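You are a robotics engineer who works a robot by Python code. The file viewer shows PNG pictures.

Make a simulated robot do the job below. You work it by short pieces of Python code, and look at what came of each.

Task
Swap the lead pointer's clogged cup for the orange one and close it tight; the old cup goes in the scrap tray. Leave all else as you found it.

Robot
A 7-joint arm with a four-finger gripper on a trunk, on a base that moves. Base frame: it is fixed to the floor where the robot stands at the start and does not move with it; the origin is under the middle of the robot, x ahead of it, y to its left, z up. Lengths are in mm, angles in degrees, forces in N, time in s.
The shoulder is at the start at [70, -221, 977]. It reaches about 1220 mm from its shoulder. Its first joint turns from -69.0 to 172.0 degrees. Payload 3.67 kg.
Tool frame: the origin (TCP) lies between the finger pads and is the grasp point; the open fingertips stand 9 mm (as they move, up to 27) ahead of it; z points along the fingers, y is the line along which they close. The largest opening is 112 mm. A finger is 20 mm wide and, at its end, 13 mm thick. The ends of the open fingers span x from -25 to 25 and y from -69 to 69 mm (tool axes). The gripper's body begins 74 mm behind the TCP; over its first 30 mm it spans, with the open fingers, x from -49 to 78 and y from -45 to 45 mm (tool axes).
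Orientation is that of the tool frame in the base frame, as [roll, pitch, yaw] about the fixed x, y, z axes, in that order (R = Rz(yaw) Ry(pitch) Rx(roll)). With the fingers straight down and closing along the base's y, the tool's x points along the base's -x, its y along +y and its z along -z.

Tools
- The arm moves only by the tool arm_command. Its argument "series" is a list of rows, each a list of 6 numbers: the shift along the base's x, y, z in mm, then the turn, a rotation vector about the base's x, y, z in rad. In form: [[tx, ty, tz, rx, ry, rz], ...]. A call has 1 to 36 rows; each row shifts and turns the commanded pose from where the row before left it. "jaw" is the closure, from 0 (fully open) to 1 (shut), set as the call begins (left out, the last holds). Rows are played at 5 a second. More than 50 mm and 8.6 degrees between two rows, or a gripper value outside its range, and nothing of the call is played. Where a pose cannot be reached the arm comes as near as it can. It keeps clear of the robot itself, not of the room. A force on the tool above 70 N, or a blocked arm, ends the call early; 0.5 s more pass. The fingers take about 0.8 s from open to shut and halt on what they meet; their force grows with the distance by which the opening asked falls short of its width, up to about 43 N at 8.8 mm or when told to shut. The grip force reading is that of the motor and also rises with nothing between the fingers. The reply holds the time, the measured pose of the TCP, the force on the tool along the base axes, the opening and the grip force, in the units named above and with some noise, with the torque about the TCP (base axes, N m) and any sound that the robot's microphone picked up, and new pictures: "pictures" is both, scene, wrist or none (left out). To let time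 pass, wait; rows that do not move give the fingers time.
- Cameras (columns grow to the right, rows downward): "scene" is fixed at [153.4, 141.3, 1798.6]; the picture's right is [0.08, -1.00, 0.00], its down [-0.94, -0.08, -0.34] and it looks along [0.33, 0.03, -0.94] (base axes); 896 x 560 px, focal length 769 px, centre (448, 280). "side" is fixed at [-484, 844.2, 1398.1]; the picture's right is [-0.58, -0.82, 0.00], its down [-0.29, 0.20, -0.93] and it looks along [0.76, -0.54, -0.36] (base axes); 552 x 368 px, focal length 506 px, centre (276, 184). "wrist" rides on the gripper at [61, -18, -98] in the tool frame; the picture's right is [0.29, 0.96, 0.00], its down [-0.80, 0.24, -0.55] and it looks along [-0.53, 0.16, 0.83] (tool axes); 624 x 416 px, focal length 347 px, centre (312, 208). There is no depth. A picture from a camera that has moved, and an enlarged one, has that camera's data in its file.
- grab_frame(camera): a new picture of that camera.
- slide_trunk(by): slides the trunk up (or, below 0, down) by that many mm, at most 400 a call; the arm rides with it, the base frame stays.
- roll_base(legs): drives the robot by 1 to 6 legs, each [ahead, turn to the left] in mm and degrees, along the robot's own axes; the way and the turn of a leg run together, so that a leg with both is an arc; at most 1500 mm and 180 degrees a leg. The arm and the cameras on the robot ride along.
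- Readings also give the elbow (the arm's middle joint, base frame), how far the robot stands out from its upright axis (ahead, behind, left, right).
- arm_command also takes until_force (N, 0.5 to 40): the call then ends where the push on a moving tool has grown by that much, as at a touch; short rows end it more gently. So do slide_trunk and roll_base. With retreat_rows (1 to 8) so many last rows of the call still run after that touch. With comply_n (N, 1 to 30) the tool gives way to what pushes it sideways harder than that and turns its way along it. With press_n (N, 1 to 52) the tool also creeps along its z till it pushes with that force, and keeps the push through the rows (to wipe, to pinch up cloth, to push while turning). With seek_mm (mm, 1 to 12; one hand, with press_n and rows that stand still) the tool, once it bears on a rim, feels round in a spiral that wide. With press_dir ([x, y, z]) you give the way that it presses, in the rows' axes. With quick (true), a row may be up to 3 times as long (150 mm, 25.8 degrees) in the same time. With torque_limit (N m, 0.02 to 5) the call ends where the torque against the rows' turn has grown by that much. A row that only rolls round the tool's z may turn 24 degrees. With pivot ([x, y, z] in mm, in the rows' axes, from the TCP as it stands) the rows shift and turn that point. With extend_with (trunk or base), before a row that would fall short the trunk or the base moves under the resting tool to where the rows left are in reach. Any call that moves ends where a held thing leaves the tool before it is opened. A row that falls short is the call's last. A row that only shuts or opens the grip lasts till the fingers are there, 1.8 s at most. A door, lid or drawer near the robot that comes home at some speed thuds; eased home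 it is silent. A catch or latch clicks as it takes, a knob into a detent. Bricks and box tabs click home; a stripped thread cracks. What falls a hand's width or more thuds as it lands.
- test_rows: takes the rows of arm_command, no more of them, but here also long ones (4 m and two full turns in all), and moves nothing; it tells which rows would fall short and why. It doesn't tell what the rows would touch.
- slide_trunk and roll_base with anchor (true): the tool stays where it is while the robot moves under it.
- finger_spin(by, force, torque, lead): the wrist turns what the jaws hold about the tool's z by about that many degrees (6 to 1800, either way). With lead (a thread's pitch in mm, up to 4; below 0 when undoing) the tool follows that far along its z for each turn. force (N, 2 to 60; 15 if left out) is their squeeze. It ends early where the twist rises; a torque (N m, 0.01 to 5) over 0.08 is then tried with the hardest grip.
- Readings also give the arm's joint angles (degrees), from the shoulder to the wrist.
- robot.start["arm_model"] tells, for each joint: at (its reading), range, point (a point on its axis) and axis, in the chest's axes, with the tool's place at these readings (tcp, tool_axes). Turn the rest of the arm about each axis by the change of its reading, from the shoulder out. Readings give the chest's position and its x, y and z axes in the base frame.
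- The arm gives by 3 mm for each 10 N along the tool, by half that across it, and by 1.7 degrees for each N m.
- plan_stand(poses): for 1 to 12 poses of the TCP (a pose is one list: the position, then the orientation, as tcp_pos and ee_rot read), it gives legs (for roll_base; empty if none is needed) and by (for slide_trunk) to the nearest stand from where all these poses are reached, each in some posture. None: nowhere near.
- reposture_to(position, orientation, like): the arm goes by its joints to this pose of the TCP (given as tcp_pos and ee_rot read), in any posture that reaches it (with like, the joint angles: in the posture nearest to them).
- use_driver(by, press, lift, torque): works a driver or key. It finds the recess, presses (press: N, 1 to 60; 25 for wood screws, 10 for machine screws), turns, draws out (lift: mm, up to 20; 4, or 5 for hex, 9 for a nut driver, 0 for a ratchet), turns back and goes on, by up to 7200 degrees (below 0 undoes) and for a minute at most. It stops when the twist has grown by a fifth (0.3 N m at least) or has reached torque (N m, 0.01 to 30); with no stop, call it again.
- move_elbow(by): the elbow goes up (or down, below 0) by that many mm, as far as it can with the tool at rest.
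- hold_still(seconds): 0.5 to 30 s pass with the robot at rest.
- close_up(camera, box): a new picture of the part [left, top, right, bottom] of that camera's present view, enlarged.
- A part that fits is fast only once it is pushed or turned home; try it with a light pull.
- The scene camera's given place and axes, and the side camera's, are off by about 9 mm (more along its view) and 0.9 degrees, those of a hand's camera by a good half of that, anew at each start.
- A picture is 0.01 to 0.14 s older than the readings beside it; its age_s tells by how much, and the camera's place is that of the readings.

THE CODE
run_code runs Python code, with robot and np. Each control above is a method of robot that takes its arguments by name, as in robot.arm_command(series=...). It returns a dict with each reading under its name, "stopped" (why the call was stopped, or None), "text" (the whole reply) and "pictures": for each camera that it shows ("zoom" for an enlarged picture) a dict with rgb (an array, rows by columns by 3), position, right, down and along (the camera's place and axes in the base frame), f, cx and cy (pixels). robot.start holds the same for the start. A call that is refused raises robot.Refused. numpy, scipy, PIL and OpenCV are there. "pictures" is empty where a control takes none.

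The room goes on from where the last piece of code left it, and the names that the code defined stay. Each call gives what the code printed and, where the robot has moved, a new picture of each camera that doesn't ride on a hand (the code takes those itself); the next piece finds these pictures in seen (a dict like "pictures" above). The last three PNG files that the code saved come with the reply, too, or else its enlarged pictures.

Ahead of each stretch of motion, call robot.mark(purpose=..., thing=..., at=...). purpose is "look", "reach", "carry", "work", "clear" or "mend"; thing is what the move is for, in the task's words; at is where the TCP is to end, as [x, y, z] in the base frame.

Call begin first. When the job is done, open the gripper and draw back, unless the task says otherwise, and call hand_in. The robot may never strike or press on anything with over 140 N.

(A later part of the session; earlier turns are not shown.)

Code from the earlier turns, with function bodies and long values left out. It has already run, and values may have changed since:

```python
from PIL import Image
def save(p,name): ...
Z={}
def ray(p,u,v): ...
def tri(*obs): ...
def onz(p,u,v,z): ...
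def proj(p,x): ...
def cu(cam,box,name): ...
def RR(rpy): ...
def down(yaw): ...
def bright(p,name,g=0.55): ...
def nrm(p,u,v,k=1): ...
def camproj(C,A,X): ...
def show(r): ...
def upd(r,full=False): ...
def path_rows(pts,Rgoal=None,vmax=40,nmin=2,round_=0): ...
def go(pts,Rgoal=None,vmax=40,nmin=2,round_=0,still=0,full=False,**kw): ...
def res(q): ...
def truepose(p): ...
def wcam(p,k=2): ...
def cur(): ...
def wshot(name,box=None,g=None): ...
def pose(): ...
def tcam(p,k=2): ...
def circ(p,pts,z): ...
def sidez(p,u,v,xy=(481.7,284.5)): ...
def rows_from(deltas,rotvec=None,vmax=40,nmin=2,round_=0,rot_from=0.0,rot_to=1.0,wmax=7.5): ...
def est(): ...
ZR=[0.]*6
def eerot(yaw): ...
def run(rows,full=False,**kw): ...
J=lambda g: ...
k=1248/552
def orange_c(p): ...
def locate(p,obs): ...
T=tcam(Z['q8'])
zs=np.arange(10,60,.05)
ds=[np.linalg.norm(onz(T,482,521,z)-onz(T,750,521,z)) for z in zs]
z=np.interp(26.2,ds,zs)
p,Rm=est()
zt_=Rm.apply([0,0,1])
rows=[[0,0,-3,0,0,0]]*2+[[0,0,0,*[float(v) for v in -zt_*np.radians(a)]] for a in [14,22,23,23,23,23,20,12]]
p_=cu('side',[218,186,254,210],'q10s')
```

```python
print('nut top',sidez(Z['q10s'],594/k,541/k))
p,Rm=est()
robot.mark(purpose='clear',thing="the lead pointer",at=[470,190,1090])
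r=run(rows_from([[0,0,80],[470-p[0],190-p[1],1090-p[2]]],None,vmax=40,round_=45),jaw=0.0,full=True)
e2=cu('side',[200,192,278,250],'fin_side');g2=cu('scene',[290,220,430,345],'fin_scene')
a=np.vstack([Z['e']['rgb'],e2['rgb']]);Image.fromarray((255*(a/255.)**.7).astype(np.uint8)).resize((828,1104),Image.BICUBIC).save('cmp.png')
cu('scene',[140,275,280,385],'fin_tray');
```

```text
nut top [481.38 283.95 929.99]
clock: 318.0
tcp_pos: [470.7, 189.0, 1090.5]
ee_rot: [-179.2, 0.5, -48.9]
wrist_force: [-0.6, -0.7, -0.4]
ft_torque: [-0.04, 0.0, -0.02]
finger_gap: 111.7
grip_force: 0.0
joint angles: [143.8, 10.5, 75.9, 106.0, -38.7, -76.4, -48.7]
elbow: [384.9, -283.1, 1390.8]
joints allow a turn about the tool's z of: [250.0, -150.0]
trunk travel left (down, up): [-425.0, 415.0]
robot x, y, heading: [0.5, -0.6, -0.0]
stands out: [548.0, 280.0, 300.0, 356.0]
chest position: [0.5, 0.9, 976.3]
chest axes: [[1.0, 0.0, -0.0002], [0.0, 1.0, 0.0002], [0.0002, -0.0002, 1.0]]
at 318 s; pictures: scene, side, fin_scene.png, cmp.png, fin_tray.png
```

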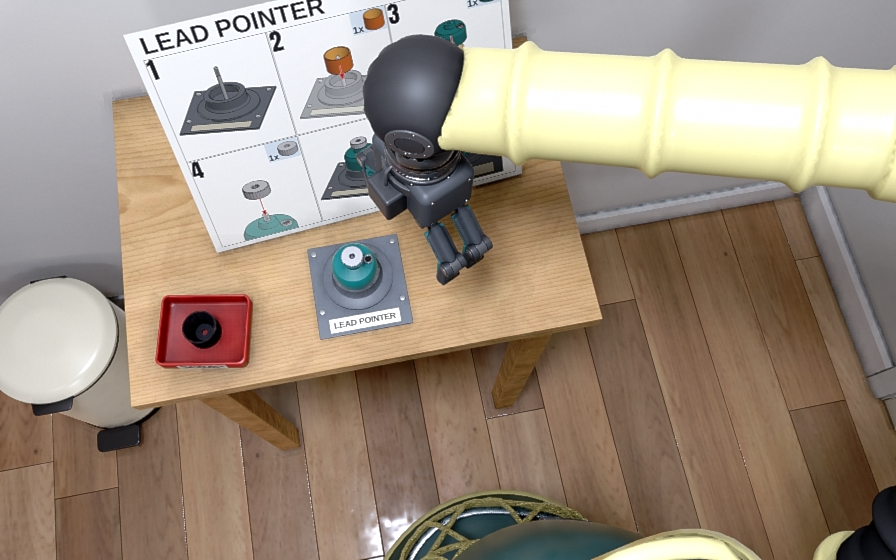

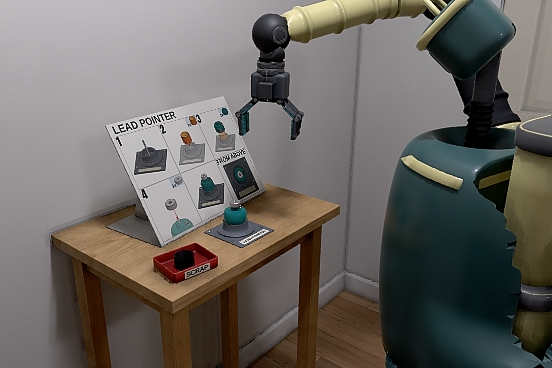

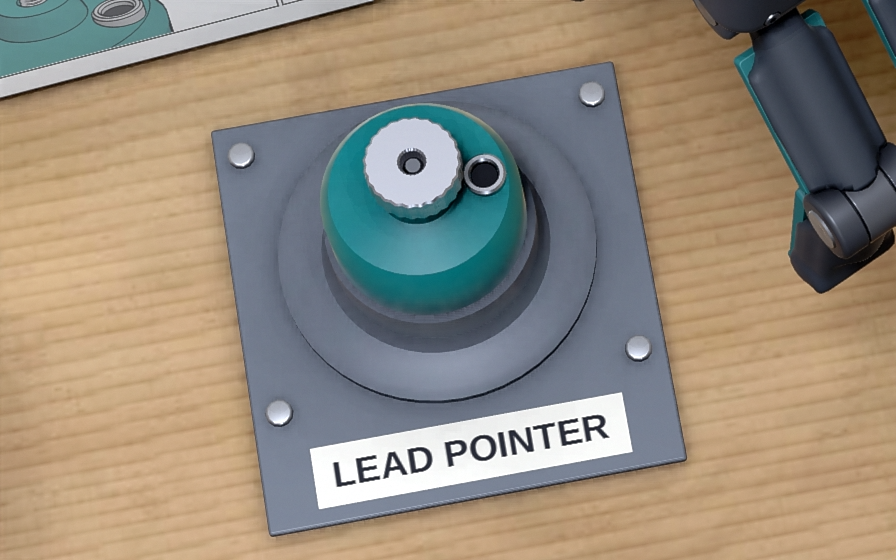

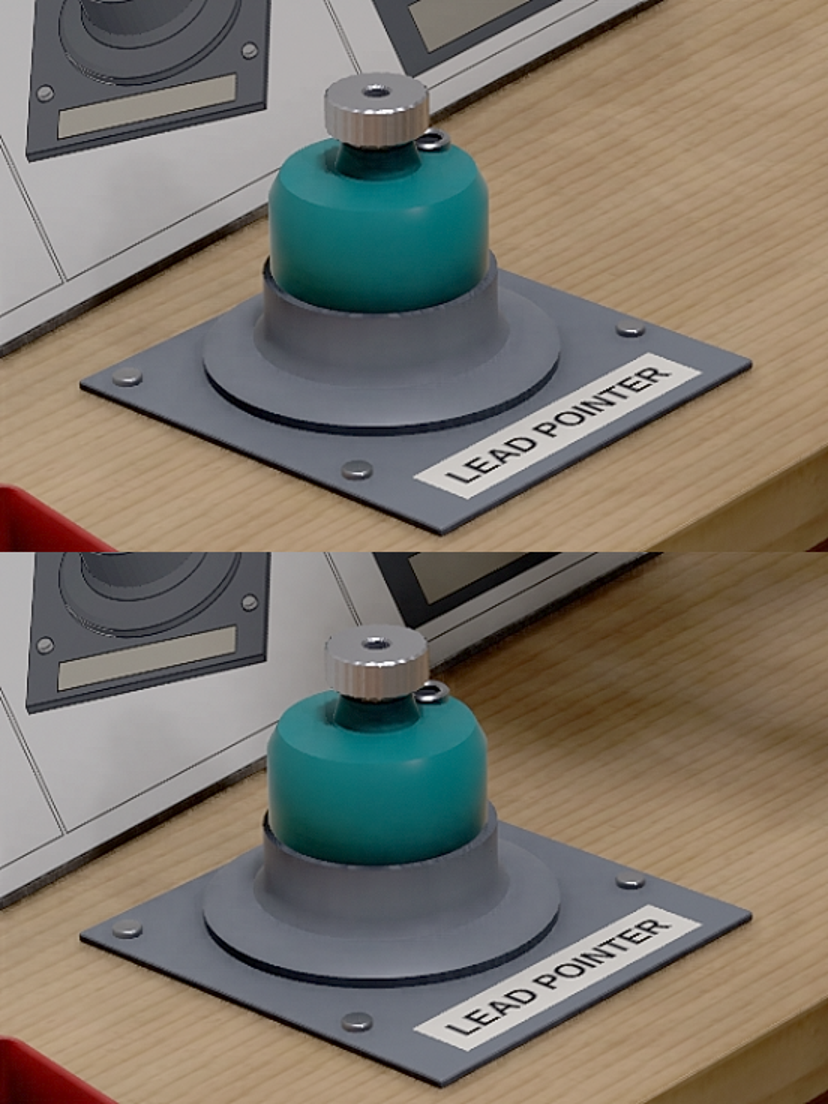

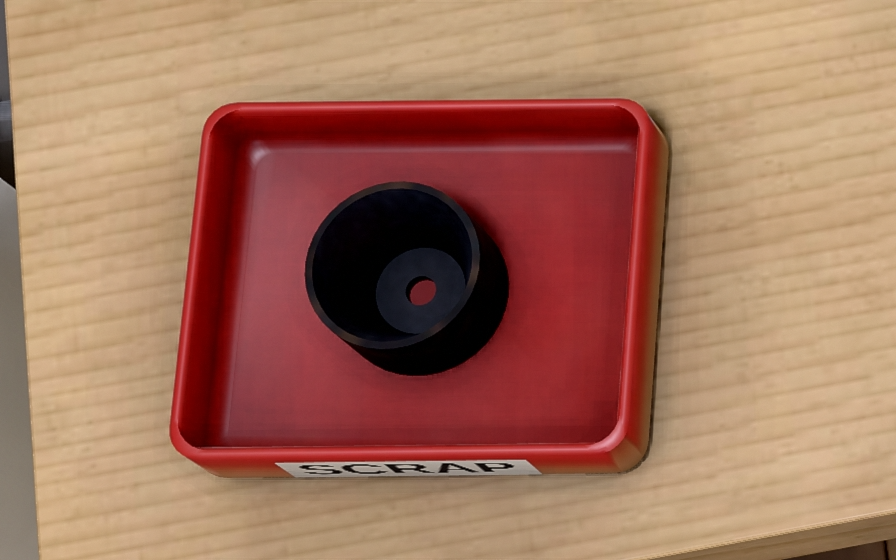

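Request:
hand_in()

```text
Handed in.
```

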